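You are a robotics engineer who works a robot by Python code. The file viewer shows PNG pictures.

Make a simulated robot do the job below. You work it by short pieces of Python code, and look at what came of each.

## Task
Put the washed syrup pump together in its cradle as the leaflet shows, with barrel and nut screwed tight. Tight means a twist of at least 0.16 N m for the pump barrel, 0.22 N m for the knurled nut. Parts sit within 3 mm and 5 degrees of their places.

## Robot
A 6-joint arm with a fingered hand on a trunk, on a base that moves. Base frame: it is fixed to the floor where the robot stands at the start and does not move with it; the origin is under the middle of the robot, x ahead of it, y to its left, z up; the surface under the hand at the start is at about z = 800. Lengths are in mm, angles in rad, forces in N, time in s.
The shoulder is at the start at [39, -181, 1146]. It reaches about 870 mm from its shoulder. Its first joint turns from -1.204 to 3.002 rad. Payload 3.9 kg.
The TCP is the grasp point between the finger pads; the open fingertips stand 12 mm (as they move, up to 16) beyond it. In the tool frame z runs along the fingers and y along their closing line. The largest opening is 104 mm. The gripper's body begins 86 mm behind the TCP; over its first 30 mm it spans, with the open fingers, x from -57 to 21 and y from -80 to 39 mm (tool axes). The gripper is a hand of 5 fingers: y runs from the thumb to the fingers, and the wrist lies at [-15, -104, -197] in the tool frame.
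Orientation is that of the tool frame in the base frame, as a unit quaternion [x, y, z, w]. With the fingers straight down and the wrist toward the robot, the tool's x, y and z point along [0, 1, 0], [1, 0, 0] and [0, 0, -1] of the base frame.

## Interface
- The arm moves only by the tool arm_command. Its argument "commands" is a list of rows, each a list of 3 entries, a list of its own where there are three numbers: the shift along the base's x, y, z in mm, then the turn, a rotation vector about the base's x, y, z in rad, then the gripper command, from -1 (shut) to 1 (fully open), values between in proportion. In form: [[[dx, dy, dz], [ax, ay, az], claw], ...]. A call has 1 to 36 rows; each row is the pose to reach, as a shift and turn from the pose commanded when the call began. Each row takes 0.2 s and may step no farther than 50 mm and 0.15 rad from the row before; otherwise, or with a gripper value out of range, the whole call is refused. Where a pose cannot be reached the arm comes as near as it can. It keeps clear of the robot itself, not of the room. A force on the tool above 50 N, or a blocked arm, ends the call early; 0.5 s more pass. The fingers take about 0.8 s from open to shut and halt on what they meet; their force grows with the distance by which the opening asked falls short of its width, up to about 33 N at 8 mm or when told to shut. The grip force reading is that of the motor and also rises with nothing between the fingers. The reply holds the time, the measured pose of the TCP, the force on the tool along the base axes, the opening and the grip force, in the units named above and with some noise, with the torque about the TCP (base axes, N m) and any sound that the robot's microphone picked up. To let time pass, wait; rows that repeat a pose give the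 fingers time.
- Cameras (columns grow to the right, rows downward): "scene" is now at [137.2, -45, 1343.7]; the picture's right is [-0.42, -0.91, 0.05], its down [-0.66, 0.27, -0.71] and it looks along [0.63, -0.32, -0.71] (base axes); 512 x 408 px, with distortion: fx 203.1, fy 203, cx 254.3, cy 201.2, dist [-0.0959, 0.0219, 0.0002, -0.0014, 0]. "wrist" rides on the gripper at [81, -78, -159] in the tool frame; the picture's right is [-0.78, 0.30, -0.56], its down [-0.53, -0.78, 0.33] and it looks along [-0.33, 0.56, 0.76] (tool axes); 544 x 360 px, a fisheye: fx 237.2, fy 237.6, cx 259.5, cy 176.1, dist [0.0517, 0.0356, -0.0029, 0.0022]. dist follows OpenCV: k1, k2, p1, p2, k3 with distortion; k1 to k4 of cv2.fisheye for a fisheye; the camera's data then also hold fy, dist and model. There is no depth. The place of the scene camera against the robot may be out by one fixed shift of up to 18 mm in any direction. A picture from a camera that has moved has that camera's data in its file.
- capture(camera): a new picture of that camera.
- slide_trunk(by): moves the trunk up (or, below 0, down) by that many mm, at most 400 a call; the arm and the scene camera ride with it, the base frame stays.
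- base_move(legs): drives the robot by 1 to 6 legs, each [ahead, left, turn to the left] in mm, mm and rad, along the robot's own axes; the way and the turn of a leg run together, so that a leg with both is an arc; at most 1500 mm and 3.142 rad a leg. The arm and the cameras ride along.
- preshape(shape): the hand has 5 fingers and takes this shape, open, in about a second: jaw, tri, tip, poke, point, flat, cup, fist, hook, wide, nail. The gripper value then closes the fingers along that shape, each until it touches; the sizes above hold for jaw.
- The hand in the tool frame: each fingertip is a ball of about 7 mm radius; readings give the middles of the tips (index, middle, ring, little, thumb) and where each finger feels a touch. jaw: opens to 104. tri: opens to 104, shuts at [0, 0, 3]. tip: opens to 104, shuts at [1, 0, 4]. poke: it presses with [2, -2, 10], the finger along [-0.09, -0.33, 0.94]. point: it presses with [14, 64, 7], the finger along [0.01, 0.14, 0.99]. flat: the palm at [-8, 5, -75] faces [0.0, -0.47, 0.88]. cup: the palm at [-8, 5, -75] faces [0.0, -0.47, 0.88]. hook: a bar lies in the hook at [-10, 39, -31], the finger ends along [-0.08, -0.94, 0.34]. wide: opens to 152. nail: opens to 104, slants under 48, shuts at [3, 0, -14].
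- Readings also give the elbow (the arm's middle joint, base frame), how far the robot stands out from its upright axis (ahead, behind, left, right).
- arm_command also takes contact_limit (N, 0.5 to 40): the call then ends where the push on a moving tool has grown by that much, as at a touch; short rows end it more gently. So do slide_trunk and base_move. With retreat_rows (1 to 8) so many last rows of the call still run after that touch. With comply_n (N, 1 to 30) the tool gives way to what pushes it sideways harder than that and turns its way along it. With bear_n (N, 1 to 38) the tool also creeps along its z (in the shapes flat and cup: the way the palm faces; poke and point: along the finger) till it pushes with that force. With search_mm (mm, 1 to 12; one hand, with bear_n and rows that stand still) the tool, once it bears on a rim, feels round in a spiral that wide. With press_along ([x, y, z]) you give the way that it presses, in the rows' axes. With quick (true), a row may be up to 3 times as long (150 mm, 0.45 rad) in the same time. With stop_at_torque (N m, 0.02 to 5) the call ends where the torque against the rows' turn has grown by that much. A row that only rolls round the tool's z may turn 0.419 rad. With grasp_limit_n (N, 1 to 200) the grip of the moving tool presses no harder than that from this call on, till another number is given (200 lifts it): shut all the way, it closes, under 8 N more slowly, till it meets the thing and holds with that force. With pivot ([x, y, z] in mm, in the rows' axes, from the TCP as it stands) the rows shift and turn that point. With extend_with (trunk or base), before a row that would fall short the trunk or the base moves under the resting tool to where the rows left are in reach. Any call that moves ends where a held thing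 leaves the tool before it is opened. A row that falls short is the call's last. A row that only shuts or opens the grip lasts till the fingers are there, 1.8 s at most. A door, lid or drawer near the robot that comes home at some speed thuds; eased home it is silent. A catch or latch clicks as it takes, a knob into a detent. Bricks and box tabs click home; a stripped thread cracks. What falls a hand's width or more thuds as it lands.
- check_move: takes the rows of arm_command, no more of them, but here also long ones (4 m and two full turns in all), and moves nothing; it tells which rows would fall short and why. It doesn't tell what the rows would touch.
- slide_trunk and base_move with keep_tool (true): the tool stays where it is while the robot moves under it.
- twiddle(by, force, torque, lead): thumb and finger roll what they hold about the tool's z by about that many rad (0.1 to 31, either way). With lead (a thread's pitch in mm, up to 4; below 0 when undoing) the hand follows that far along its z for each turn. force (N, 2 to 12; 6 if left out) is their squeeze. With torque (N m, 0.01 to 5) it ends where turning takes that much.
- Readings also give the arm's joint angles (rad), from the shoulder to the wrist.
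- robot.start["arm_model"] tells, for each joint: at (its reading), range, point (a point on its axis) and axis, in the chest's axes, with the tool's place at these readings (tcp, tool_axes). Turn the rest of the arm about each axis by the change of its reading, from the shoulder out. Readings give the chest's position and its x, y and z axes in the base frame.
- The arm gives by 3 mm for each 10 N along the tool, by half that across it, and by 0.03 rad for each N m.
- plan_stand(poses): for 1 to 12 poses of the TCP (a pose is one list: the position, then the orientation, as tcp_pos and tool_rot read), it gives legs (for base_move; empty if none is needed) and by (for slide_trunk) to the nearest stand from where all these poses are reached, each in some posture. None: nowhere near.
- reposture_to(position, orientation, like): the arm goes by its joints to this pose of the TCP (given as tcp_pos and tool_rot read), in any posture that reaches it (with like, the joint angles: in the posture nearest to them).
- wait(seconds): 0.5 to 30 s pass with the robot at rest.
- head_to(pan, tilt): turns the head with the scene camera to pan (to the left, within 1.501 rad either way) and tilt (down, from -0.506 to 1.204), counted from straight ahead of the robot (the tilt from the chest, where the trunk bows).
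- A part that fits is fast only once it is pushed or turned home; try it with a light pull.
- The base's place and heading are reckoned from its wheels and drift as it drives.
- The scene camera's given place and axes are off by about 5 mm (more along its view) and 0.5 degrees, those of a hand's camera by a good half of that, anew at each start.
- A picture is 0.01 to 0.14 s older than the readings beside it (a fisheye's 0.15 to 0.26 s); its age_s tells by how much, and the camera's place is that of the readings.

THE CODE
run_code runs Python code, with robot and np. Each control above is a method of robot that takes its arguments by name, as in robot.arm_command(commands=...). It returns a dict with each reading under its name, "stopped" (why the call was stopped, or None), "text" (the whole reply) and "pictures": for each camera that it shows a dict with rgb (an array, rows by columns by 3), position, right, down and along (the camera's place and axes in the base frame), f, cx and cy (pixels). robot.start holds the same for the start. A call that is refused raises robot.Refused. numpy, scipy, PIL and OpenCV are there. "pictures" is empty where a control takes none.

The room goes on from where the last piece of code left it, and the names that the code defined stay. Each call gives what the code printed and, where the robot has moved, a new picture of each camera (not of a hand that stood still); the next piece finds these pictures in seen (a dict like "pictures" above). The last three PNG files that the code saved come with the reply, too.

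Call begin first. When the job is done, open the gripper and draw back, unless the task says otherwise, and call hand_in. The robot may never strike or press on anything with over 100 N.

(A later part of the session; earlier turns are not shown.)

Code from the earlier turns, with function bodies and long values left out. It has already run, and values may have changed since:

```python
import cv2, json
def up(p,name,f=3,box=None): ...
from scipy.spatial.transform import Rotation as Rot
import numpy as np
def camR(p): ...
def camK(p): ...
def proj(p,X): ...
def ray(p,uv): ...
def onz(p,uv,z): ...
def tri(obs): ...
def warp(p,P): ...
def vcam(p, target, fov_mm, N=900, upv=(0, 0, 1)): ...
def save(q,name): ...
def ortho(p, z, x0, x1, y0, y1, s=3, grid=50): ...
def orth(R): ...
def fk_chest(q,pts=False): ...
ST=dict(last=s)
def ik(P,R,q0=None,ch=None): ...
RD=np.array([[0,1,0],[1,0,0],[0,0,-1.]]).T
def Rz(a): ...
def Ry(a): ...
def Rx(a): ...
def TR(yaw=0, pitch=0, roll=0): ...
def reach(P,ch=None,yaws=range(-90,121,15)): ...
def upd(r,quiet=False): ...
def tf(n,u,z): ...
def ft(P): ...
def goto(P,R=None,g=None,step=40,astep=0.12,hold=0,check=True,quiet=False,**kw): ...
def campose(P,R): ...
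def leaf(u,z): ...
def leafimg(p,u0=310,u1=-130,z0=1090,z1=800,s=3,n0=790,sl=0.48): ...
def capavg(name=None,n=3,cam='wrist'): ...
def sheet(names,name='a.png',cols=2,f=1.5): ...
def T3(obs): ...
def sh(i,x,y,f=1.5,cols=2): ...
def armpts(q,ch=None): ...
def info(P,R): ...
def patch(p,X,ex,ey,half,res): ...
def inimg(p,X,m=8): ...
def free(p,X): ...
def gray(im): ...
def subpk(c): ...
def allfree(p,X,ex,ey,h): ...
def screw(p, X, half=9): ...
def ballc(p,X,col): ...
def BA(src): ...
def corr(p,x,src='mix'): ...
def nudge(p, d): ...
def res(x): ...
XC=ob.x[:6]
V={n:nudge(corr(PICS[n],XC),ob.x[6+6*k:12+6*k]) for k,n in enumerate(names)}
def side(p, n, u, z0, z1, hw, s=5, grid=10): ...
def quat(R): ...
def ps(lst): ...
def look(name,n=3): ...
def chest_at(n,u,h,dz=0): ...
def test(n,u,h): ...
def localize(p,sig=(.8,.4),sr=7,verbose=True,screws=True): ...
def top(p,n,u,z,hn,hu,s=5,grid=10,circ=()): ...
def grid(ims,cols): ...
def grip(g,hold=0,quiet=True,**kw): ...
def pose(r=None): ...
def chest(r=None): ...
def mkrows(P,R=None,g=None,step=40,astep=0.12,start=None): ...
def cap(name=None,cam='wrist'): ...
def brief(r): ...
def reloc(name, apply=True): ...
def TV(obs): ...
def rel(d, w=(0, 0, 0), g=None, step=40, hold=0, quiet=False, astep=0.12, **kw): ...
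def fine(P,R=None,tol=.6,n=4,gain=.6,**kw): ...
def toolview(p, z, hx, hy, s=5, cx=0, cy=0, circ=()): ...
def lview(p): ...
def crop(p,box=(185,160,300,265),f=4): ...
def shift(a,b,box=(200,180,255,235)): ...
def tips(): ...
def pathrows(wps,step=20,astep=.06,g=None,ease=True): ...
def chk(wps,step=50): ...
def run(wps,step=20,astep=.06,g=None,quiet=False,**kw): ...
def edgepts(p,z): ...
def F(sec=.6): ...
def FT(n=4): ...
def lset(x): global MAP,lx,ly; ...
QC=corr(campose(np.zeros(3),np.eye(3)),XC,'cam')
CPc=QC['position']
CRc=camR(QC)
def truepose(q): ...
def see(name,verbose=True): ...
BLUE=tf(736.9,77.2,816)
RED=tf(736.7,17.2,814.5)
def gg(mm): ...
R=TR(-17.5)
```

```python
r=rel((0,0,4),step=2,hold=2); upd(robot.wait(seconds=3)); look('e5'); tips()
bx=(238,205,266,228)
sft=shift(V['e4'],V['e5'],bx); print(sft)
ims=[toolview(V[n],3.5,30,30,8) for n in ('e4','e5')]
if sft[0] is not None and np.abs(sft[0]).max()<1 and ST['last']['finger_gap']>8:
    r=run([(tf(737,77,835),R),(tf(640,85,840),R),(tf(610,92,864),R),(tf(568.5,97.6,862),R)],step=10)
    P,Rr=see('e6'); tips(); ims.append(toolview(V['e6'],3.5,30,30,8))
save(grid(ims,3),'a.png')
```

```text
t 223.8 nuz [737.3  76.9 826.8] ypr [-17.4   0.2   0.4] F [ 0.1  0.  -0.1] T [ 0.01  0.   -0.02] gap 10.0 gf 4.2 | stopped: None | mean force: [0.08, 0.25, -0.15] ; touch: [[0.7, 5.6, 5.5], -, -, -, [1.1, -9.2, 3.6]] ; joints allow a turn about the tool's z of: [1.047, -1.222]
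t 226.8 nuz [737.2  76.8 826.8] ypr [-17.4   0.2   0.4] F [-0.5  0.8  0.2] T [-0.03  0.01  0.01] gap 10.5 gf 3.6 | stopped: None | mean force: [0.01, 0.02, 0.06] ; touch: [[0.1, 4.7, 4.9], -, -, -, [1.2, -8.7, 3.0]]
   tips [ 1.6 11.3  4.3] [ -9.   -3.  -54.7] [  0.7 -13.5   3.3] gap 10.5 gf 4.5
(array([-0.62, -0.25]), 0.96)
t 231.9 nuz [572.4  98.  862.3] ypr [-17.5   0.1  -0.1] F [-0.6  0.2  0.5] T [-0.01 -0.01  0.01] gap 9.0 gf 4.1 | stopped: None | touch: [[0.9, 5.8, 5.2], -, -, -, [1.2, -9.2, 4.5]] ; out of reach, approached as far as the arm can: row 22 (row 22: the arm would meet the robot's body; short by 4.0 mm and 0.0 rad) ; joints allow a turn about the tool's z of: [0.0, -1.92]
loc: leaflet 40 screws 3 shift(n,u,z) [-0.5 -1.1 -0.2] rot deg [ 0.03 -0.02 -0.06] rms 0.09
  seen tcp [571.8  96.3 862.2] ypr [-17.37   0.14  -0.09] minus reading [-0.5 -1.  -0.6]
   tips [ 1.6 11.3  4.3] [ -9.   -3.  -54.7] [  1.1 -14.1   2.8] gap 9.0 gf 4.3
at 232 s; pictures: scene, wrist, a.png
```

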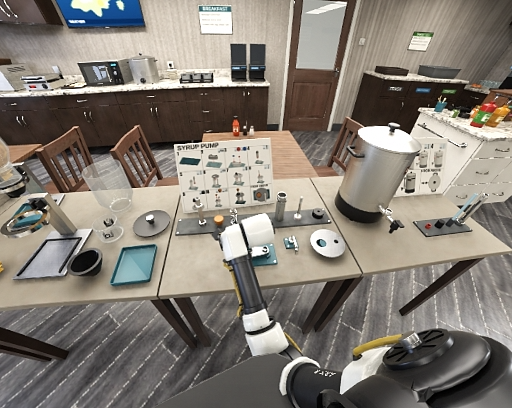

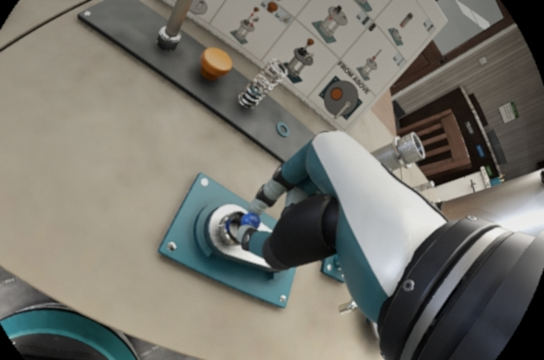

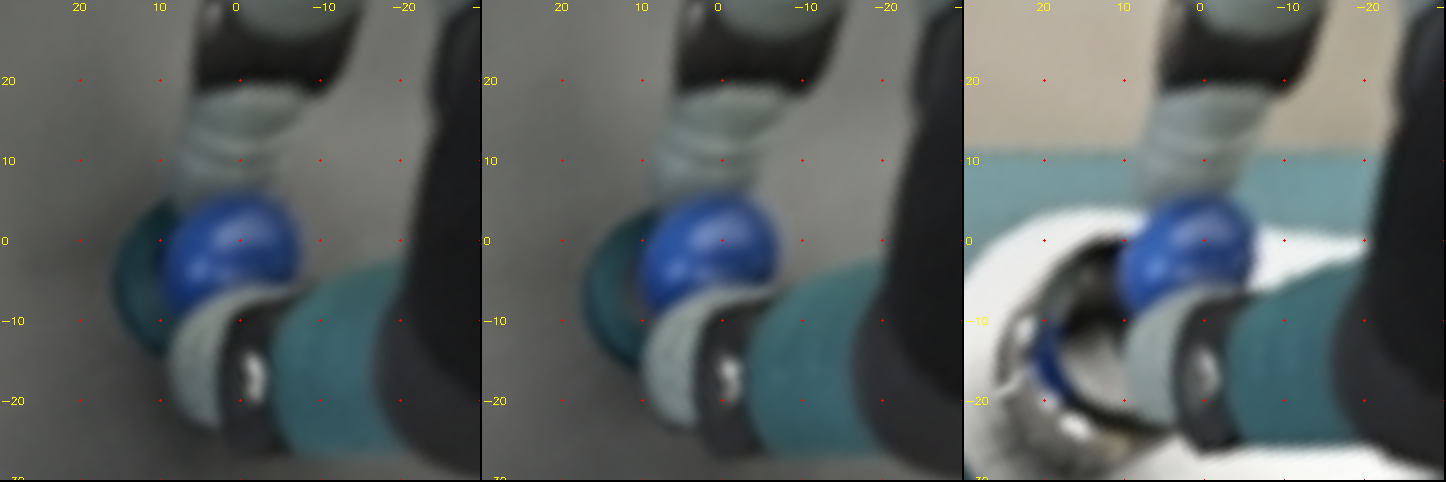

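```python
def aim(target,off,R,name,n=3,tol=.6,gain=.8,dz=True):
    # bring the tool point 'off' (tool frame) to 'target' using the camera-located pose
    for i in range(n):
        P,Rr=see(name,verbose=False); e=np.asarray(target)-(P+Rr@np.asarray(off,float)); w=Rot.from_matrix(R@Rr.T).as_rotvec()
        print('  aim err',ft(e).round(1),'rot',np.degrees(ft(w)).round(2),'seen-reading',ft(P-pose()[0]).round(1))
        if np.linalg.norm(e[:2])<tol and abs(e[2])<1.5 and np.linalg.norm(w)<.008: break
        if i==n-1: break
        r=rel(ft(e*gain),np.degrees(ft(w))*gain,hold=1,quiet=True,pivot=(ST['oR'].T@Rr@np.asarray(off,float)).tolist())
        if r['stopped']: brief(r); break
    return P,Rr
R=TR(10); BB=tf(566.7,98.2,0); offb=np.array([1.5,-1.8,4.3])
r=run([(tf(569.5,98.2,861),R)],step=10,astep=.08)
P,Rr=aim(BB+[0,0,855],offb,R,'e7')
r=rel((0,0,-8),step=1.2,contact_limit=1.5)
P,Rr=see('e8'); print(ft(P+Rr@offb))
save(grid([toolview(V['e8'],3.5,30,30,8),top(V['e8'],566.7,98.2,841.7,30,30,8,circ=[(566.7,98.2,9.5),(566.7,98.2,15)])],2),'a.png')
```

```text
t 234.4 nuz [568.2  97.8 862.3] ypr [ 9.6 -0.2  0. ] F [ 0.5 -0.4 -0.1] T [-0.02  0.02 -0.01] gap 9.4 gf 3.9 | stopped: None | touch: [[1.0, 4.5, 4.7], -, -, -, [0.6, -9.0, 4.3]] ; joints allow a turn about the tool's z of: [0.349, -1.396]
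  aim err [ 0.8 -0.2 -2.5] rot [ 0.01 -0.2   0.23] seen-reading [-0.1  0.2 -0.8]
  aim err [-0.6 -0.1 -0.4] rot [ 0.01 -0.18  0.27] seen-reading [ 0.9 -0.9 -0.1]
t 238.1 nuz [569.2  98.2 851.4] ypr [ 9.7  0.4 -0.1] F [1.4 0.5 0.7] T [ 0.06 -0.02  0.  ] gap 11.7 gf 3.8 | stopped: stopped in row 7: the force on the tool changed by as much as was asked; the commanded pose now lies on the row's line, as far along as the tool got | touch: [[-0.5, 8.2, 6.1], -, -, -, [0.7, -8.2, 3.0]] ; joints allow a turn about the tool's z of: [0.349, -1.396] ; stopped in row 7: the force on the tool changed by as much as was asked; the commanded pose now lies on the row's line, as far along as the tool got
loc: leaflet 95 screws 4 shift(n,u,z) [ 0.1  0.  -0.7] rot deg [0.02 0.07 0.  ] rms 0.07
  seen tcp [569.8  97.5 852.7] ypr [ 9.75  0.29 -0.1 ] minus reading [-0.1 -1.  -0.4]
[567.555  98.031 848.417]
at 239 s; pictures: scene, wrist, a.png
```

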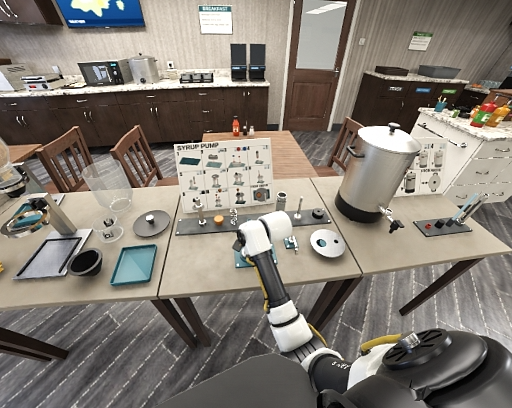

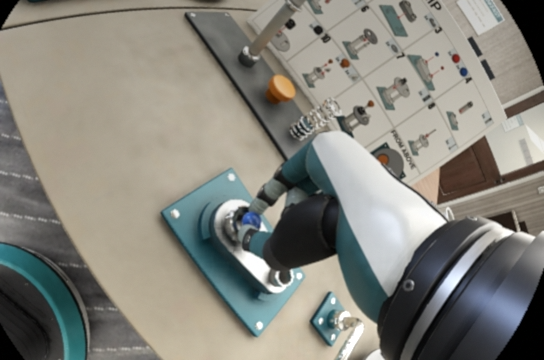

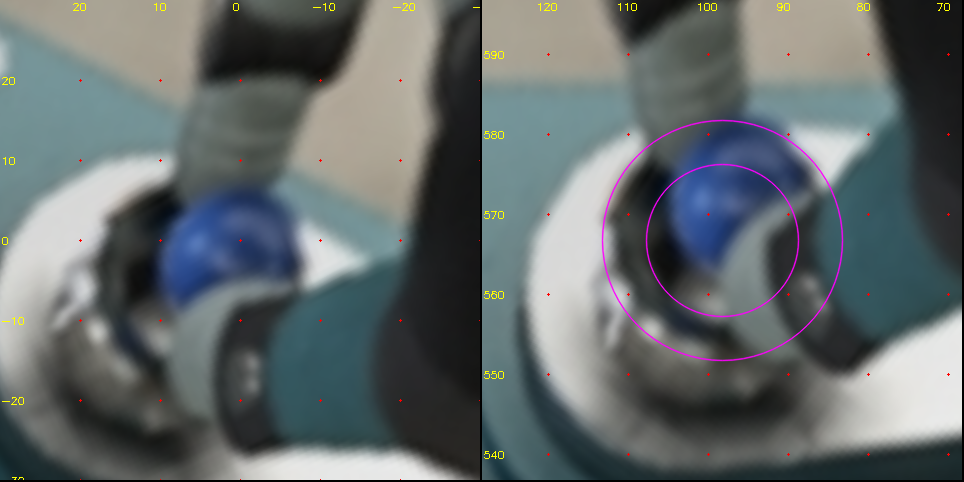

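```python
r=upd(robot.arm_command(commands=[[[0,0,0],[0,0,0],g] for g in (-.72,-.65,-.58,-.52,-.5,-.5,-.5)])); ST['g']=-.5
r=rel((8,-15,35),step=12,hold=1)
P,Rr=see('e9')
save(top(V['e9'],566.7,68,838,30,60,8,circ=[(566.7,98.2,8)]),'a.png')
```

```text
t 240.8 nuz [569.7  98.4 852.9] ypr [ 9.7  0.2 -0.1] F [-0.8  0.1 -0.2] T [-0.01 -0.   -0.01] gap 24.6 gf 0.0 | stopped: None | mean force: [0.24, -0.02, 0.2] ; joints allow a turn about the tool's z of: [0.349, -1.396]
t 242.2 nuz [578.7  82.8 889. ] ypr [ 9.7  0.2 -0.1] F [-0.4  0.1  0.4] T [ 0.04 -0.02 -0.01] gap 24.6 gf 0.0 | stopped: None | joints allow a turn about the tool's z of: [0.524, -1.396]
loc: leaflet 96 screws 3 shift(n,u,z) [-0.6 -0.2  0.4] rot deg [ 0.01 -0.   -0.02] rms 0.07
  seen tcp [578.4  82.2 888.7] ypr [ 9.73  0.22 -0.11] minus reading [-0.2 -0.6 -0.1]
at 243 s; pictures: scene, wrist, a.png
```

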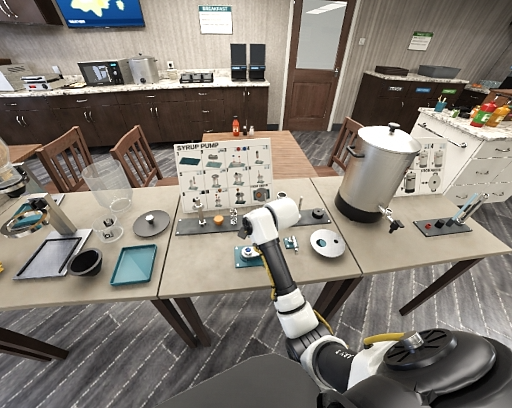

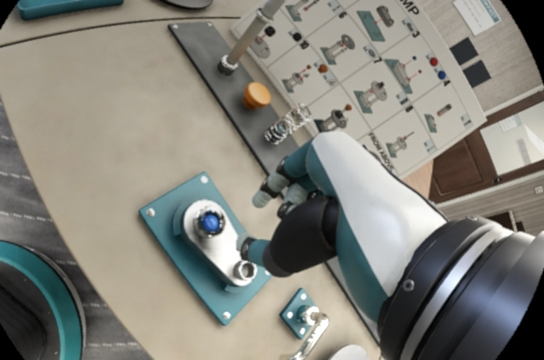

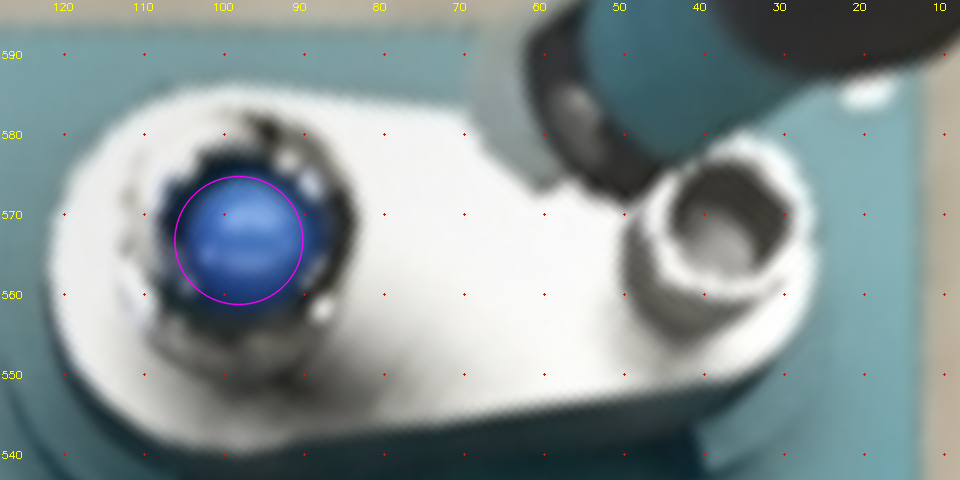

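```python
Rl=TR(-17.5,0,-28)
r=run([(tf(640,25,880),Rl)],step=20,astep=.1,g=gg(28))
r=run([(tf(690,22,860),Rl)],step=15)
P,Rr=see('f1')
up(cap(None,'scene'),'a.png',7,(200,160,330,260))
```

```text
t 245.0 nuz [639.3  25.  879. ] ypr [-17.   -0.1 -28.1] F [-0.2 -0.6 -0.1] T [-0.    0.01 -0.02] gap 29.4 gf 0.0 | stopped: None | joints allow a turn about the tool's z of: [1.745, -1.745]
t 246.5 nuz [691.4  23.5 859.6] ypr [-17.6  -0.2 -27.9] F [ 0.5  0.2 -0.6] T [-0.02 -0.02 -0.04] gap 29.4 gf 0.0 | stopped: None | joints allow a turn about the tool's z of: [1.222, -1.745]
loc: leaflet 29 screws 2 shift(n,u,z) [-0.5 -0.3  0.6] rot deg [-0.06 -0.01 -0.11] rms 0.08
  seen tcp [691.   22.  860.6] ypr [-17.57  -0.14 -28.  ] minus reading [-0.1 -1.4  1.1]
at 247 s; pictures: scene, wrist, a.png
```

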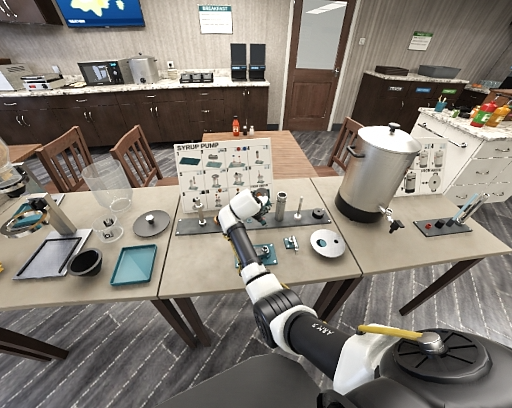

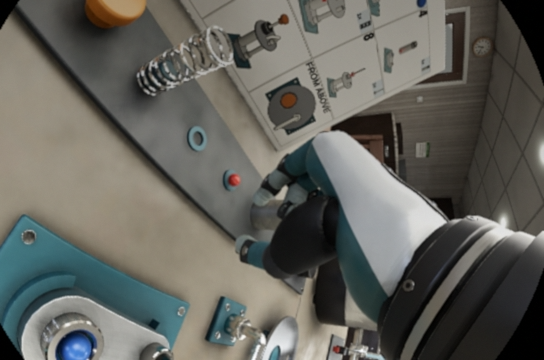

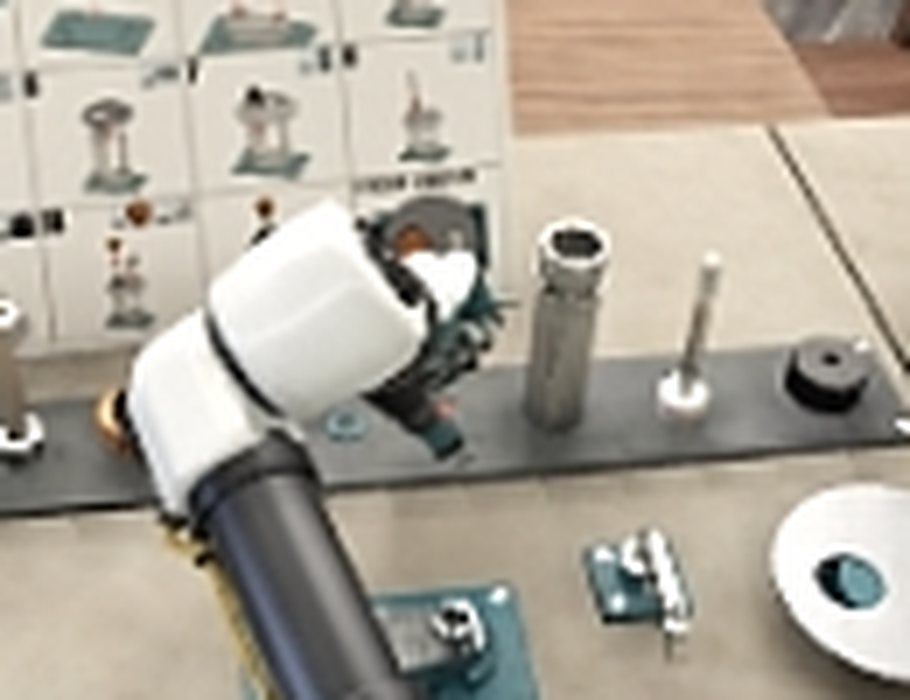

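```python
SC=cap('sc1','scene')
def onn(p,uv,n):
    r=ft(ray(p,uv)); c=ft(p['position']); return c+r*(n-c[0])/r[0]
print('knuckle',onn(SC,(273.1,203.1),715),'barrel edge',onn(SC,(200+533/7-.5,160+305/7-.5),736),'barrel other edge',onn(SC,(200+598/7-.5,160+305/7-.5),736))
offt=np.array([0.8,-1.0,4.0])
tgt=tf(736.8,17.3,814.7)
r=run([(tgt+tf(0,4,25)-Rl@offt,Rl),(tgt+tf(0,0,13)-Rl@offt,Rl)],step=8)
P,Rr=aim(tgt+[0,0,11],offt,Rl,'f2'); tips()
up(cap(None,'scene'),'b.png',7,(200,160,330,260))
save(toolview(V['f2'],3.5,35,35,10),'a.png')
```

```text
knuckle [715.     -9.194 935.751] barrel edge [736.    -25.138 915.919] barrel other edge [736.    -63.61  912.163]
t 249.5 nuz [736.8  17.7 832.4] ypr [-17.6  -0.1 -27.9] F [ 0.4  0.5 -0.2] T [-0.03 -0.01  0.02] gap 29.4 gf 0.1 | stopped: None | joints allow a turn about the tool's z of: [0.698, -1.222]
  aim err [ 1.4  1.4 -3.1] rot [-0.06 -0.14  0.03] seen-reading [-0.4 -0.6  0.2]
  aim err [ 0.6  0.  -0.3] rot [-0.03 -0.15  0.08] seen-reading [-0.5 -1.1  1. ]
   tips [ 0.2 22.4  4.4] [ -7.7  -3.7 -47.8] [  0.3 -21.9   3.3] gap 29.4 gf 0.1
at 251 s; pictures: scene, wrist, b.png, a.png
```

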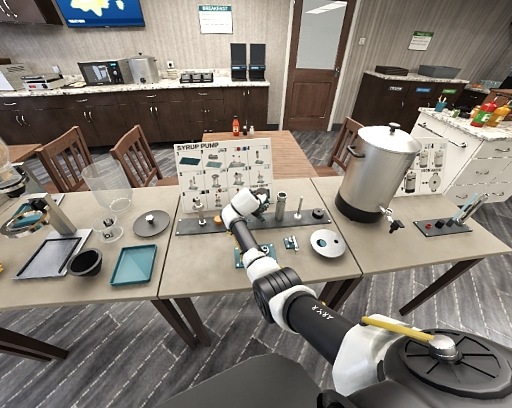

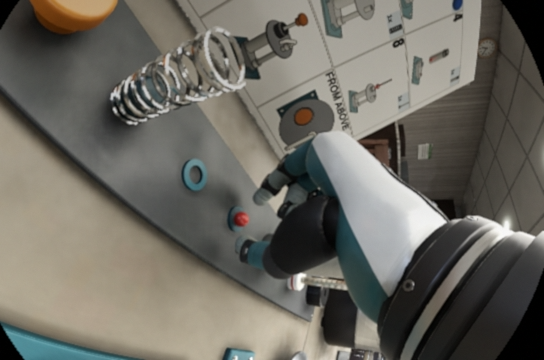

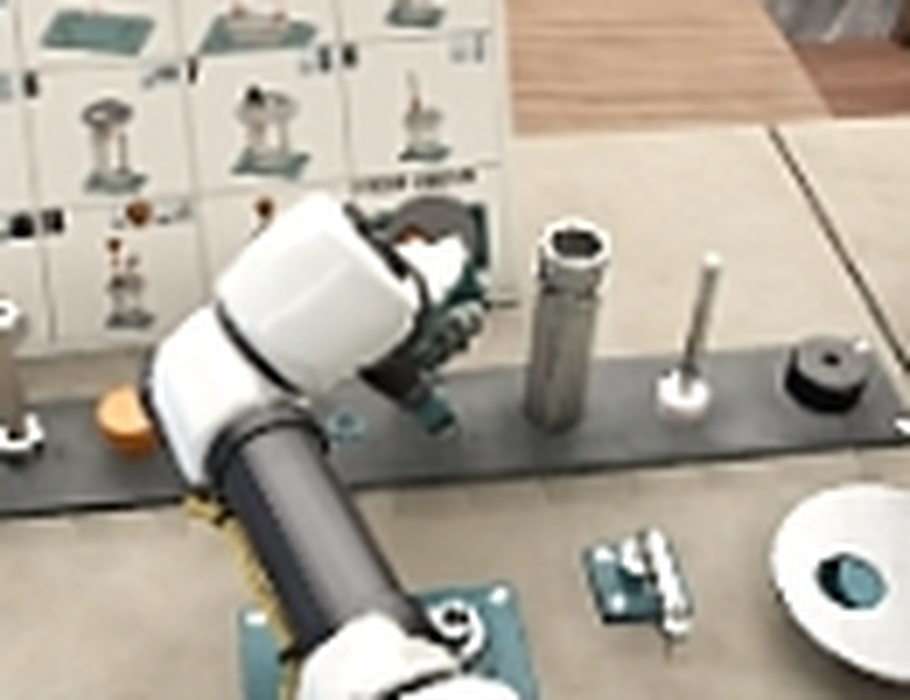

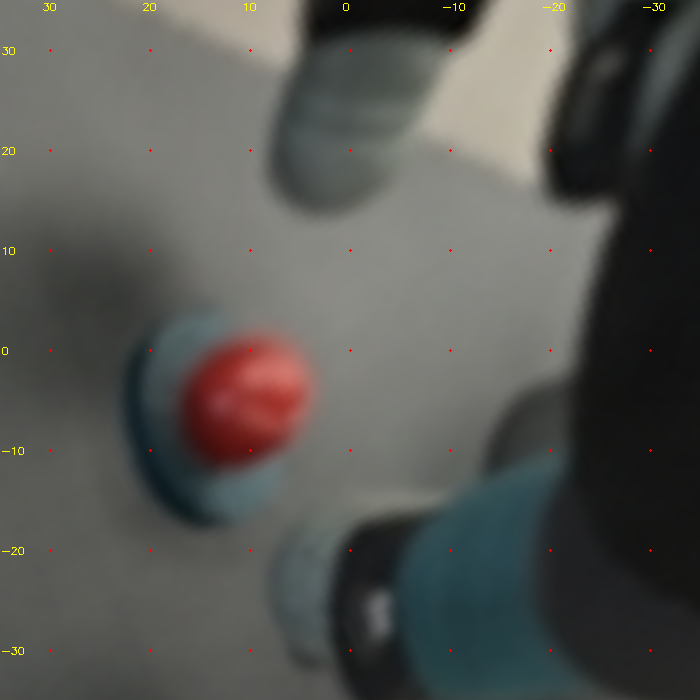

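```python
r=rel((0.3,0,-13),step=1.2,contact_limit=1.8)
P,Rr=see('f3'); print('ball in tool',Rr.T@(tgt-P), ST['last'].get('touch')); tips()
save(toolview(V['f3'],3.5,35,35,10),'a.png')
```

```text
t 253.8 nuz [736.8  18.4 820.2] ypr [-17.6  -0.1 -27.9] F [0.5 0.4 0.2] T [-0.02 -0.02  0.02] gap 29.3 gf 0.1 | stopped: stopped in row 11: the force on the tool changed by as much as was asked; the commanded pose now lies on the row's line, as far along as the tool got | touch: [[2.7, 23.6, 12.6], -, -, -, -] ; joints allow a turn about the tool's z of: [0.698, -1.222] ; stopped in row 11: the force on the tool changed by as much as was asked; the commanded pose now lies on the row's line, as far along as the tool got
loc: leaflet 28 screws 0 shift(n,u,z) [ 0.1 -0.1  0.4] rot deg [-0.01  0.01 -0.02] rms 0.1
  seen tcp [737.4  17.6 820.6] ypr [-17.56  -0.12 -27.98] minus reading [ 0.7 -0.6  0.4]
ball in tool [ 2.523 -0.58   5.327] [[3.2, 24.1, 13.2], None, None, None, None]
   tips [ 0.2 22.4  4.4] [ -7.7  -3.7 -47.8] [  0.3 -21.9   3.3] gap 29.4 gf 0.1
at 254 s; pictures: scene, wrist, a.png
```

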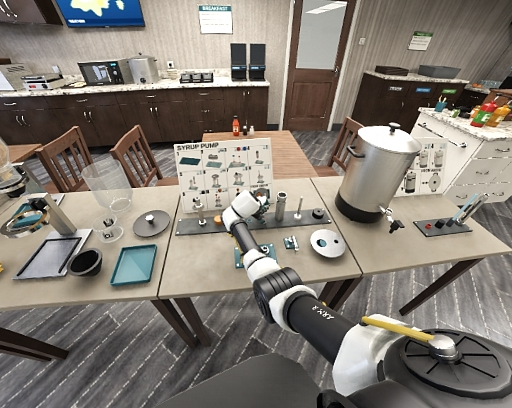

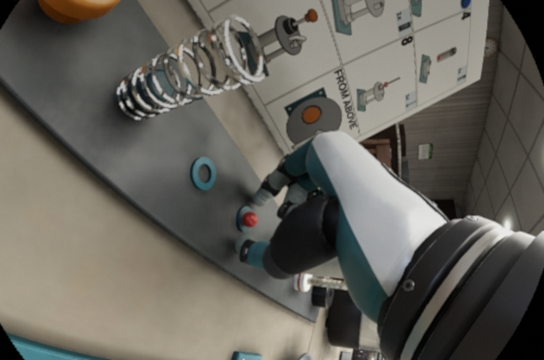

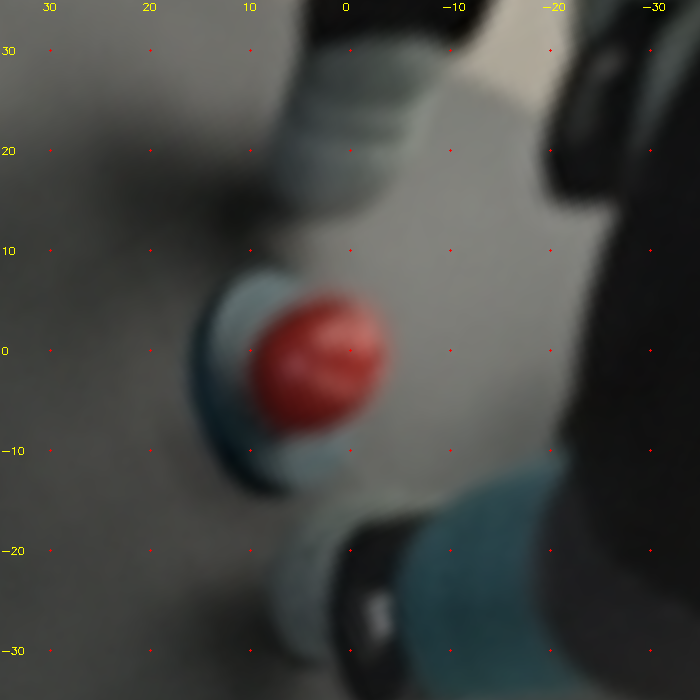

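```python
r=rel((0,0.7,0.2),hold=1,quiet=True)
r=grip(-1,hold=3,quiet=False,grasp_limit_n=4); tips()
look('f4')
r=rel((0,0,5),step=1.5,hold=2); look('f5'); tips()
upd(robot.wait(seconds=2)); look('f6'); tips()
save(grid([toolview(V[n],3.5,30,30,8) for n in ('f4','f5','f6')],3),'a.png')
```

```text
t 256.5 nuz [738.   18.8 822.2] ypr [-17.6   0.  -27.8] F [ 1.5 -1.   1.8] T [ 0.01 -0.04 -0.01] gap 4.1 gf 3.7 | stopped: None | mean force: [0.69, -0.47, 1.65] ; touch: [[3.0, 5.1, 7.2], -, -, -, [1.5, -6.9, 5.0]] ; joints allow a turn about the tool's z of: [0.698, -1.222]
   tips [1.4 9.  4.2] [ -8.2  -4.1 -52.5] [ -0.6 -12.7   2.8] gap 4.1 gf 3.7
t 258.2 nuz [737.5  19.9 825. ] ypr [-17.5  -0.1 -27.9] F [ 0.   0.2 -0.2] T [ 0.02 -0.    0.01] gap 4.0 gf 3.1 | stopped: None | mean force: [0.24, 0.06, -0.21] ; touch: [[1.6, 4.2, 4.1], -, -, -, [1.9, -7.9, 5.0]] ; joints allow a turn about the tool's z of: [0.698, -1.222]
   tips [1.4 9.  4.2] [ -8.4  -3.7 -53.8] [ -0.6 -12.7   2.8] gap 4.0 gf 3.0
t 260.7 nuz [737.6  19.8 825. ] ypr [-17.5  -0.1 -27.9] F [-0.4  0.3  0.3] T [ 0.02 -0.03 -0.02] gap 4.0 gf 3.1 | stopped: None | mean force: [0.14, 0.15, 0.0] ; touch: [[1.1, 4.3, 5.3], -, -, -, [1.9, -7.9, 5.4]]
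   tips [1.4 9.  4.2] [ -8.4  -3.7 -53.8] [ -0.6 -12.7   2.8] gap 4.0 gf 3.4
at 261 s; pictures: scene, wrist, a.png
```

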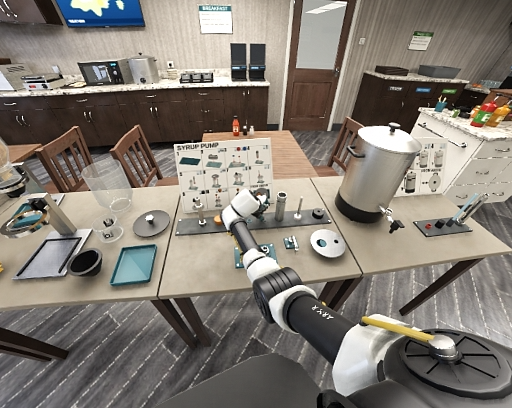

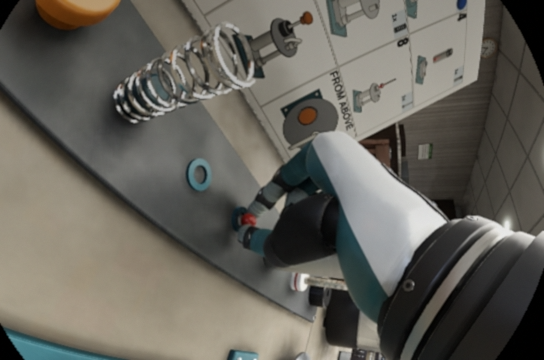

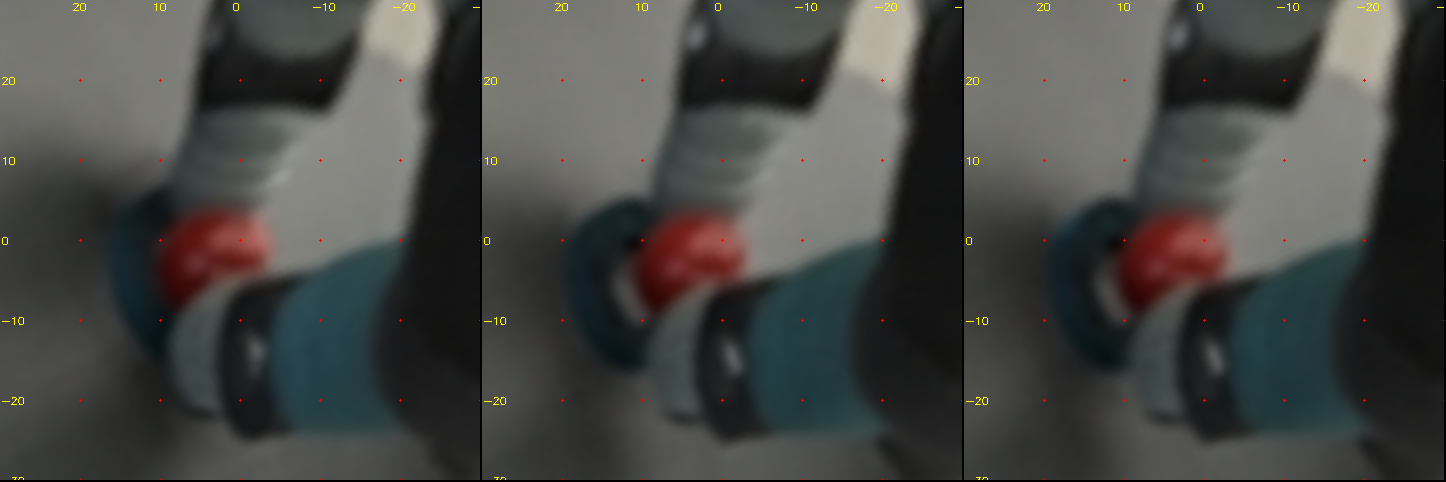

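```python
def redc(p):
    q=dict(QC); q['rgb']=p['rgb']; im=toolview(p,5,15,15,10).astype(float)
    c=im[...,0]-(im[...,1]+im[...,2])/2; m=(c>35)&(im[...,0]<250); m=cv2.morphologyEx(m.astype(np.uint8),cv2.MORPH_OPEN,np.ones((7,7)))
    ys,xs=np.nonzero(m); return np.array([15-xs.min()/10,15-xs.max()/10,15-ys.min()/10]).round(2)
for k in range(3):
    r=upd(robot.arm_command(commands=[[[0,0,z],[0,0,0],-1.] for z in (3,0,3,0,0)]),True); upd(robot.wait(seconds=1.5),True); look('f7'); tips(); print(redc(V['f7']),ST['last']['touch'])
print(redc(V['f5']),redc(V['f6']))
```

```text
tips [ 0.8 10.   5.1] [ -8.4  -3.7 -53.8] [  1.  -12.8   3.3] gap 3.7 gf 2.6
[ 9.7 -3.8  4.6] [[2.2, 5.2, 5.7], None, None, None, [2.1, -6.6, 4.2]]
   tips [1.  9.  5.3] [ -8.4  -3.7 -53.8] [  0.2 -13.1   2.3] gap 5.3 gf 2.9
[ 9.3 -3.7  4. ] [[1.3, 4.3, 5.0], None, None, None, [0.4, -8.0, 4.8]]
   tips [1.  9.  5.3] [ -8.4  -3.7 -53.8] [  0.2 -13.1   2.3] gap 4.2 gf 2.8
[ 9.7 -3.6  4.1] [[1.6, 4.6, 4.8], None, None, None, [2.2, -8.1, 4.4]]
[ 9.7 -3.7  4.1] [ 9.7 -3.7  4.1]
at 271 s; pictures: scene, wrist
```

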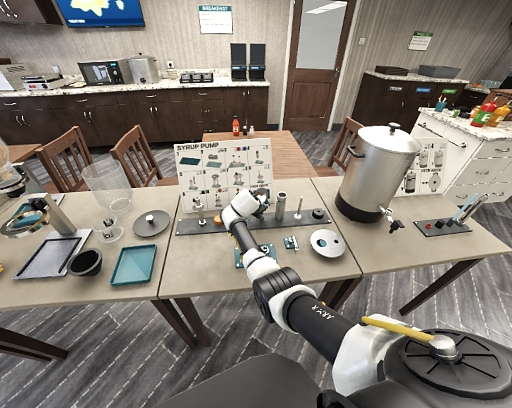

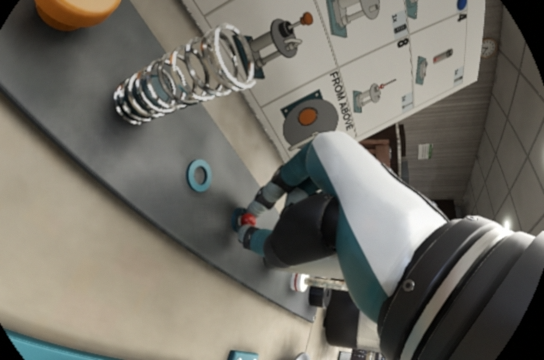

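```python
R=TR(-5); SB=tf(567,38.3,0); offr=np.array([2.6,-2.1,6.0])
r=run([(tf(735,22,830),Rl),(tf(670,30,835),Rl),(tf(630,35,850),TR(-10,0,-5)),(tf(600,36,866),R),(SB+[0,0,857]-R@offr,R)],step=10,astep=.06)
P,Rr=aim(SB+[0,0,855],offr,R,'f8'); tips(); print(redc(V['f8']))
save(grid([toolview(V['f8'],5,30,30,8),top(V['f8'],567,38.3,842,30,30,8,circ=[(567,38.3,7),(567,38.3,9.7)])],2),'a.png')
```

```text
t 276.3 nuz [571.6  36.1 865.6] ypr [-5.4  0.2  0. ] F [0.5 0.8 1.5] T [-0.02  0.03 -0.01] gap 5.7 gf 2.7 | stopped: None | touch: [[1.9, 4.2, 4.7], -, -, -, [1.6, -6.9, 5.4]] ; joints allow a turn about the tool's z of: [1.745, -1.745]
  aim err [-1.7  1.1 -4.2] rot [-0.    0.13  0.33] seen-reading [-0.5 -0.5 -0.9]
  aim err [ 0.7  1.2 -1.3] rot [0.02 0.1  0.33] seen-reading [-0.2 -1.  -0.2]
  aim err [ 0.6 -0.2 -0.6] rot [-0.02  0.07 -0.16] seen-reading [-0.5 -0.6 -0.4]
   tips [1.  9.  5.3] [ -8.4  -3.7 -53.8] [  0.5 -14.    3.1] gap 4.0 gf 3.3
[11.8 -2.2  4.4]
at 279 s; pictures: scene, wrist, a.png
```

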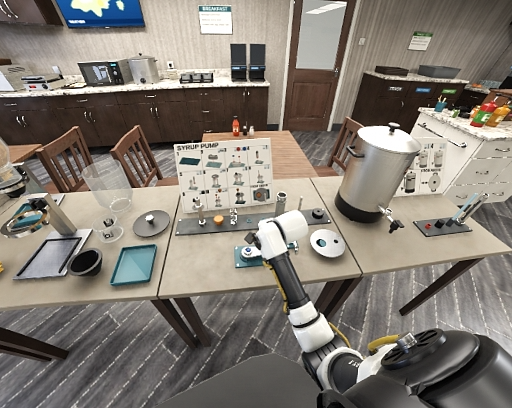

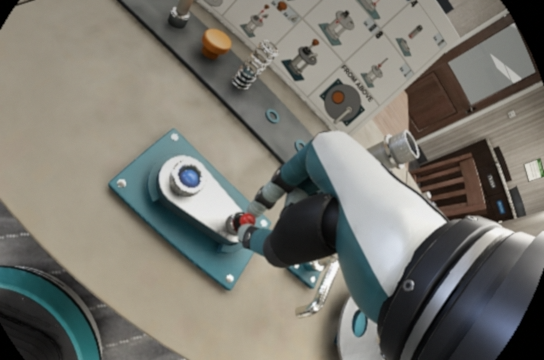

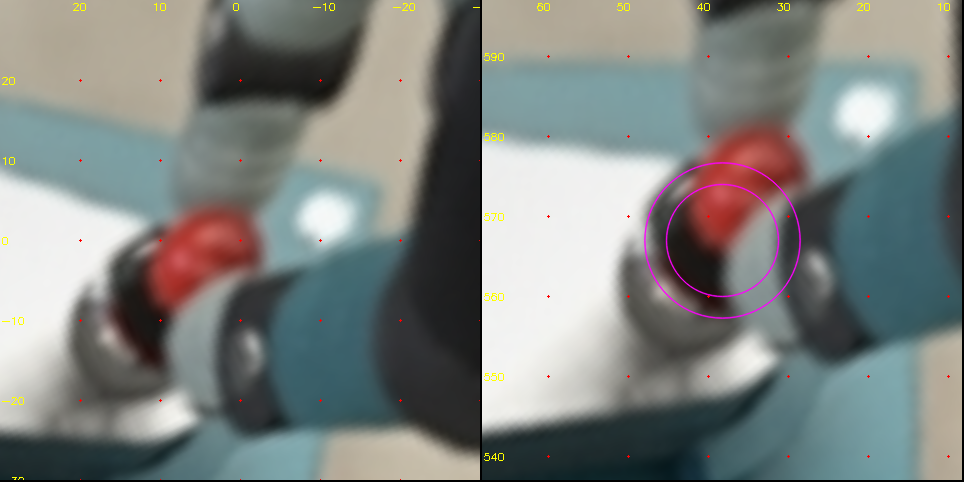

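```python
r=rel((0.8,-1.5,0),hold=0,quiet=True)
r=rel((0,0,-11),step=1.5,contact_limit=1.5)
P,Rr=see('f9'); c=redc(V['f9']); print(c)
offr=np.array([(c[0]+c[1])/2-.45,c[2]-6.7+.45,6]); print(offr,ft(P+Rr@offr))
save(grid([toolview(V['f9'],5,30,30,8),top(V['f9'],567,38.3,842,30,30,8,circ=[(567,38.3,7),(567,38.3,9.7)])],2),'a.png')
```

```text
t 281.7 nuz [570.9  35.6 851.5] ypr [-4.9  0.2  0. ] F [ 0.5 -0.6  0.4] T [0.02 0.02 0.  ] gap 4.0 gf 3.1 | stopped: stopped in row 8: the force on the tool changed by as much as was asked; the commanded pose now lies on the row's line, as far along as the tool got | touch: [[1.0, 5.3, 7.1], -, -, -, [1.7, -7.5, 5.9]] ; joints allow a turn about the tool's z of: [1.745, -1.745] ; stopped in row 8: the force on the tool changed by as much as was asked; the commanded pose now lies on the row's line, as far along as the tool got
loc: leaflet 40 screws 4 shift(n,u,z) [0.4 0.1 0.3] rot deg [0.02 0.03 0.02] rms 0.08
  seen tcp [570.3  35.2 851.7] ypr [-4.83  0.14  0.01] minus reading [-0.5 -0.4 -0. ]
[11.8 -2.1  4.2]
[ 4.4  -2.05  6.  ] [567.32   39.002 845.684]
at 282 s; pictures: scene, wrist, a.png
```

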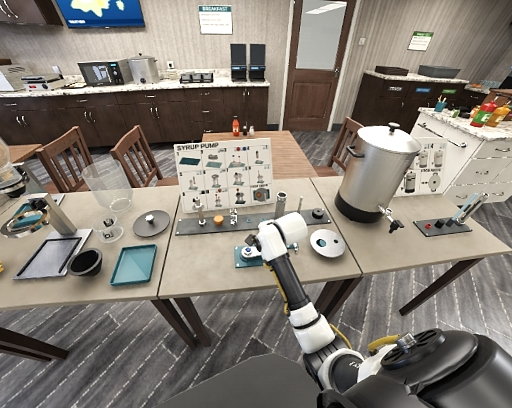

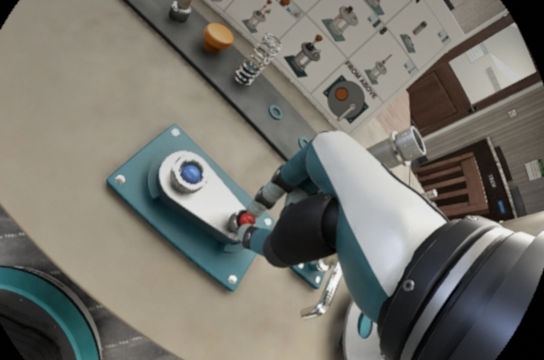

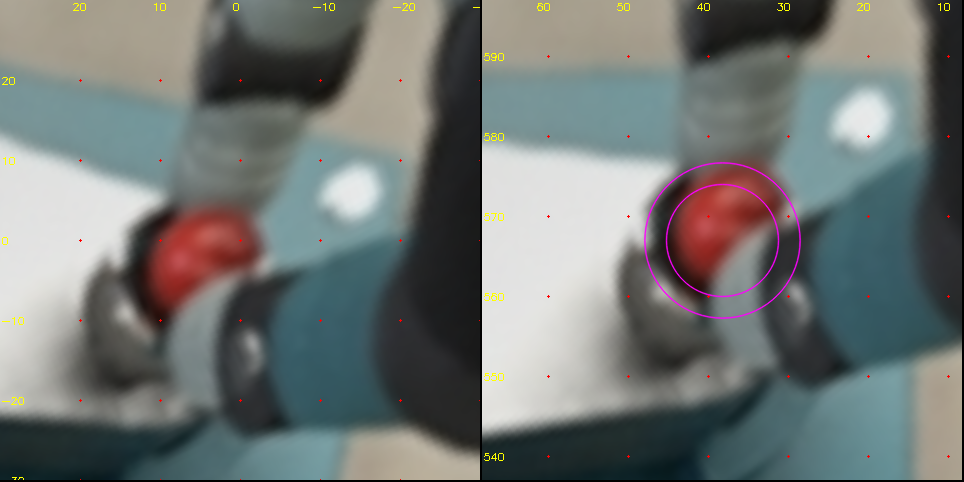

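```python
r=upd(robot.arm_command(commands=[[[0,0,0],[0,0,0],g] for g in (-.8,-.72,-.65,-.58,-.55,-.55,-.55)])); ST['g']=-.55
r=rel((0,0,15),step=8)
r=goto(tf(595,15,892),TR(-10),hold=1)
P,Rr=see('f10')
for nm,X,col in (('b',tf(566.7,98.2,838),'b'),('r',tf(567,38.3,836.5),'r')): print(col,ft(onz(V['f10'],ballc(V['f10'],X,col)[0],X[2])))
save(top(V['f10'],566.7,68,838,30,60,8,circ=[(566.7,98.2,8),(567,38.3,6.5)]),'a.png')
```

```text
t 284.8 nuz [570.8  35.6 851.4] ypr [-4.9  0.2  0. ] F [0.7 0.8 0.1] T [-0.01  0.04 -0.01] gap 25.5 gf 0.1 | stopped: None | mean force: [-0.04, 0.17, -0.03] ; joints allow a turn about the tool's z of: [1.745, -1.745]
t 285.6 nuz [570.   35.1 867.3] ypr [-4.9  0.2  0. ] F [-0.4  0.6  0.2] T [-0.01  0.01 -0.02] gap 25.5 gf 0.1 | stopped: None | joints allow a turn about the tool's z of: [1.745, -1.745]
t 286.6 nuz [594.6  15.9 890.8] ypr [-9.6 -0.2  0.1] F [-0.9 -0.5 -0.1] T [-0.01  0.04  0.  ] gap 25.5 gf 0.0 | stopped: None | joints allow a turn about the tool's z of: [1.571, -1.745]
loc: leaflet 37 screws 4 shift(n,u,z) [-0.2 -0.6 -0.1] rot deg [-0.    0.05 -0.14] rms 0.07
  seen tcp [594.9  15.1 890.8] ypr [-9.74 -0.21  0.17] minus reading [ 0.2 -0.9  0.2]
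b [566.356  97.373 838.   ]
r [567.517  37.86  836.5  ]
at 287 s; pictures: scene, wrist, a.png
```

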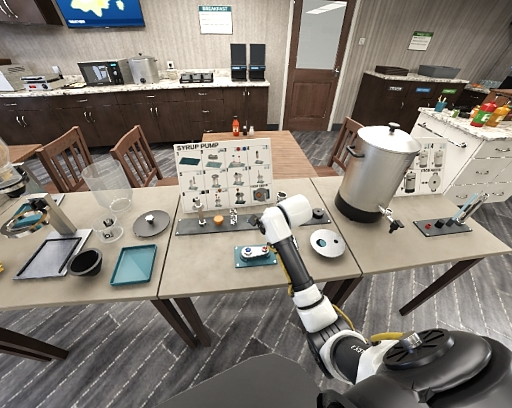

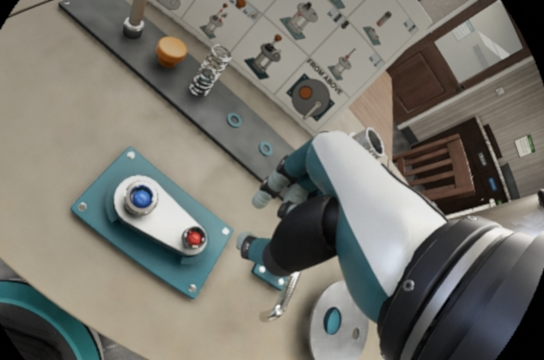

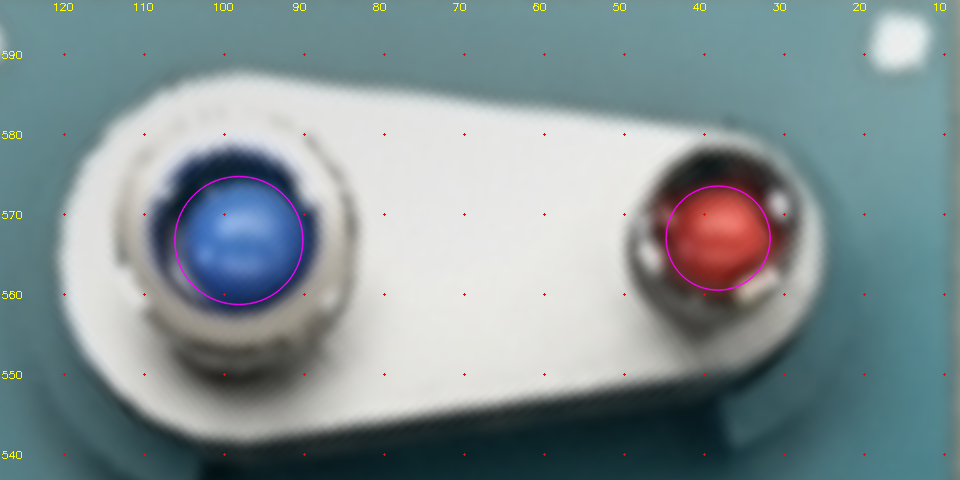

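```python
def yawrange(P,q0=None,ch=None,yaws=range(-90,121,10),pit=0,roll=0):
    ok=[]
    for y in yaws:
        q,e=ik(P,TR(y,pit,roll),[0.5,0.1,0,1.9,0,-1.7,0] if q0 is None else q0,ch)
        if e<.5: ok.append(y)
    return ok
def rng(ok): 
    if not ok: return '-'
    s_=[];a=ok[0];b=a
    for y in ok[1:]:
        if y-b>10: s_.append((a,b)); a=y
        b=y
    return s_+[(a,b)]
print(ST['last']['chest position'],ST['last']['chest axes'],ST['last']['trunk travel left (down, up)'])
cp,cR=chest()
for dn,du,dz in [(0,0,0),(0,0,50),(0,0,100),(-40,0,0),(-40,0,100),(-40,30,0),(-40,30,100),(0,40,100)]:
    ch=(cp+tf(dn,du,dz),cR)
    print((dn,du,dz),[rng(yawrange(tf(566.7,98.2,z),ch=ch)) for z in (965,1060)],'barrel',rng(yawrange(tf(736,-49,936),ch=ch)),'tube',rng(yawrange(tf(737,271,940),ch=ch)),'nut',rng(yawrange(tf(737,-228,824),ch=ch)))
```

```text
[62.2, 132.9, 1245.4] [[0.9994, 0.0023, -0.0332], [-0.0023, 1.0, 0.0026], [0.0332, -0.0025, 0.9994]] [-349.0, 108.0]
(0, 0, 0) [[(-90, 70)], [(-70, -20)]] barrel [(-90, 60)] tube [(-50, 50)] nut [(-90, 0)]
(0, 0, 50) [[(-90, 80)], [(-80, 60)]] barrel [(-90, 50)] tube [(-40, 40)] nut [(-70, -10)]
(0, 0, 100) [[(-90, 90)], [(-90, 70)]] barrel [(-90, 40)] tube [(-30, 30)] nut -
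(-40, 0, 0) [[(-90, 70)], [(-70, 40)]] barrel [(-90, 30)] tube [(-20, 20)] nut [(-50, -30)]
(-40, 0, 100) [[(-90, 100)], [(-90, 80)]] barrel [(-70, 20)] tube - nut -
(-40, 30, 0) [[(-90, 80)], [(-60, 50)]] barrel [(-90, 30)] tube [(-30, 30)] nut -
(-40, 30, 100) [[(-90, 90)], [(-90, 80)]] barrel [(-70, 20)] tube - nut -
(0, 40, 100) [[(-90, 90)], [(-90, 80)]] barrel [(-90, 40)] tube [(-40, 40)] nut -
at 287 s; pictures: none, as the robot has not moved
```

```python
r=goto(tf(600,30,960),TR(-10))
r=upd(robot.slide_trunk(by=30))
d=tf(-12,35,0); r=upd(robot.base_move(legs=[[d[0],d[1],0]]))
upd(robot.preshape(shape='tri'),True); ST['g']=1
reloc('g0')
r=goto(tf(566.7,98.2,968),TR(10),g=gg(56),hold=1); P,Rr=see('g1')
```

```text
t 287.8 nuz [598.3  29.1 962.7] ypr [-10.3  -0.2  -0.1] F [ 0.5 -0.  -0.5] T [ 0.02 -0.03  0.  ] gap 25.5 gf 0.1 | stopped: None | joints allow a turn about the tool's z of: [1.396, -1.571]
t 288.9 nuz [601.5  30.5 989.6] ypr [-10.3  -0.2  -0. ] F [-0.6  0.2 -0.1] T [-0.02  0.   -0.05] gap 25.5 gf 0.0 | stopped: None | 
t 290.4 nuz [587.9  65.5 991. ] ypr [-10.3  -0.1  -0.1] F [ 0.2 -0.4  0.6] T [-0.01  0.03 -0.02] gap 25.5 gf 0.0 | stopped: None | 
loc: leaflet 94 screws 4 shift(n,u,z) [-1.  -0.5 -0.7] rot deg [-0.01 -0.07 -0.04] rms 0.07
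t 293.1 nuz [567.2  97.3 967.8] ypr [10.1  0.2 -0. ] F [ 0.   0.  -0.7] T [ 0.    0.02 -0.02] gap 56.3 gf 0.0 | stopped: None | joints allow a turn about the tool's z of: [0.873, -1.222]
loc: leaflet 102 screws 3 shift(n,u,z) [ 0.   0.8 -0.4] rot deg [-0.08  0.06  0.02] rms 0.1
  seen tcp [566.7  98.  967.8] ypr [10.2   0.16 -0.05] minus reading [-0.6  0.5 -0.3]
at 294 s; pictures: scene, wrist
```

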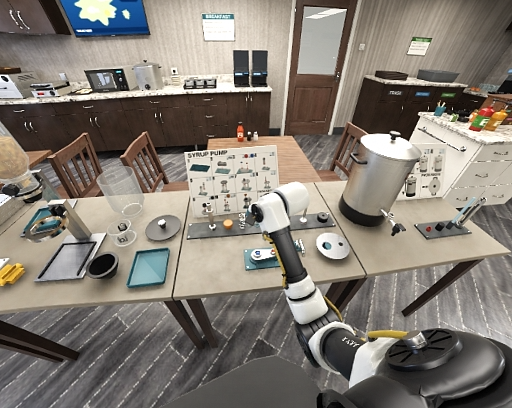

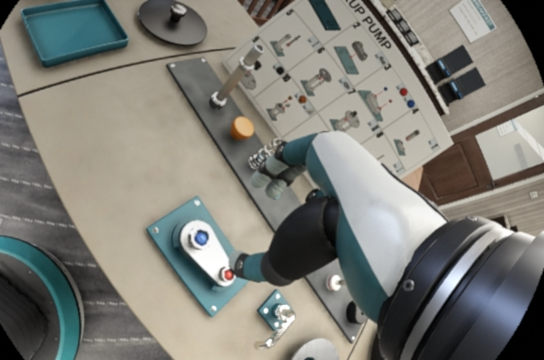

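```python
R=TR(0)
r=run([(tf(640,20,1000),R),(tf(736,-49,985),R)],step=35,astep=.1)
P,Rr=see('g2')
save(grid([top(V[n],736,-49,944,28,28,7,circ=[(736,-49,18)]) for n in ('v9','v16','v17','d2','d5','b1','g2','b6')],4),'a.png')
```

```text
t 296.2 nuz [738.2 -50.1 984.8] ypr [-0.2  0.1 -0.2] F [-0.2  0.3 -0.3] T [ 0.03 -0.    0.01] gap 57.3 gf 0.1 | stopped: None | joints allow a turn about the tool's z of: [1.745, -0.698]
loc: leaflet 77 screws 3 shift(n,u,z) [ 0.2  1.1 -0.1] rot deg [ 0.05  0.03 -0.03] rms 0.07
  seen tcp [737.8 -47.8 984.6] ypr [-0.07  0.09 -0.09] minus reading [-0.4  2.  -0. ]
at 297 s; pictures: scene, wrist, a.png
```

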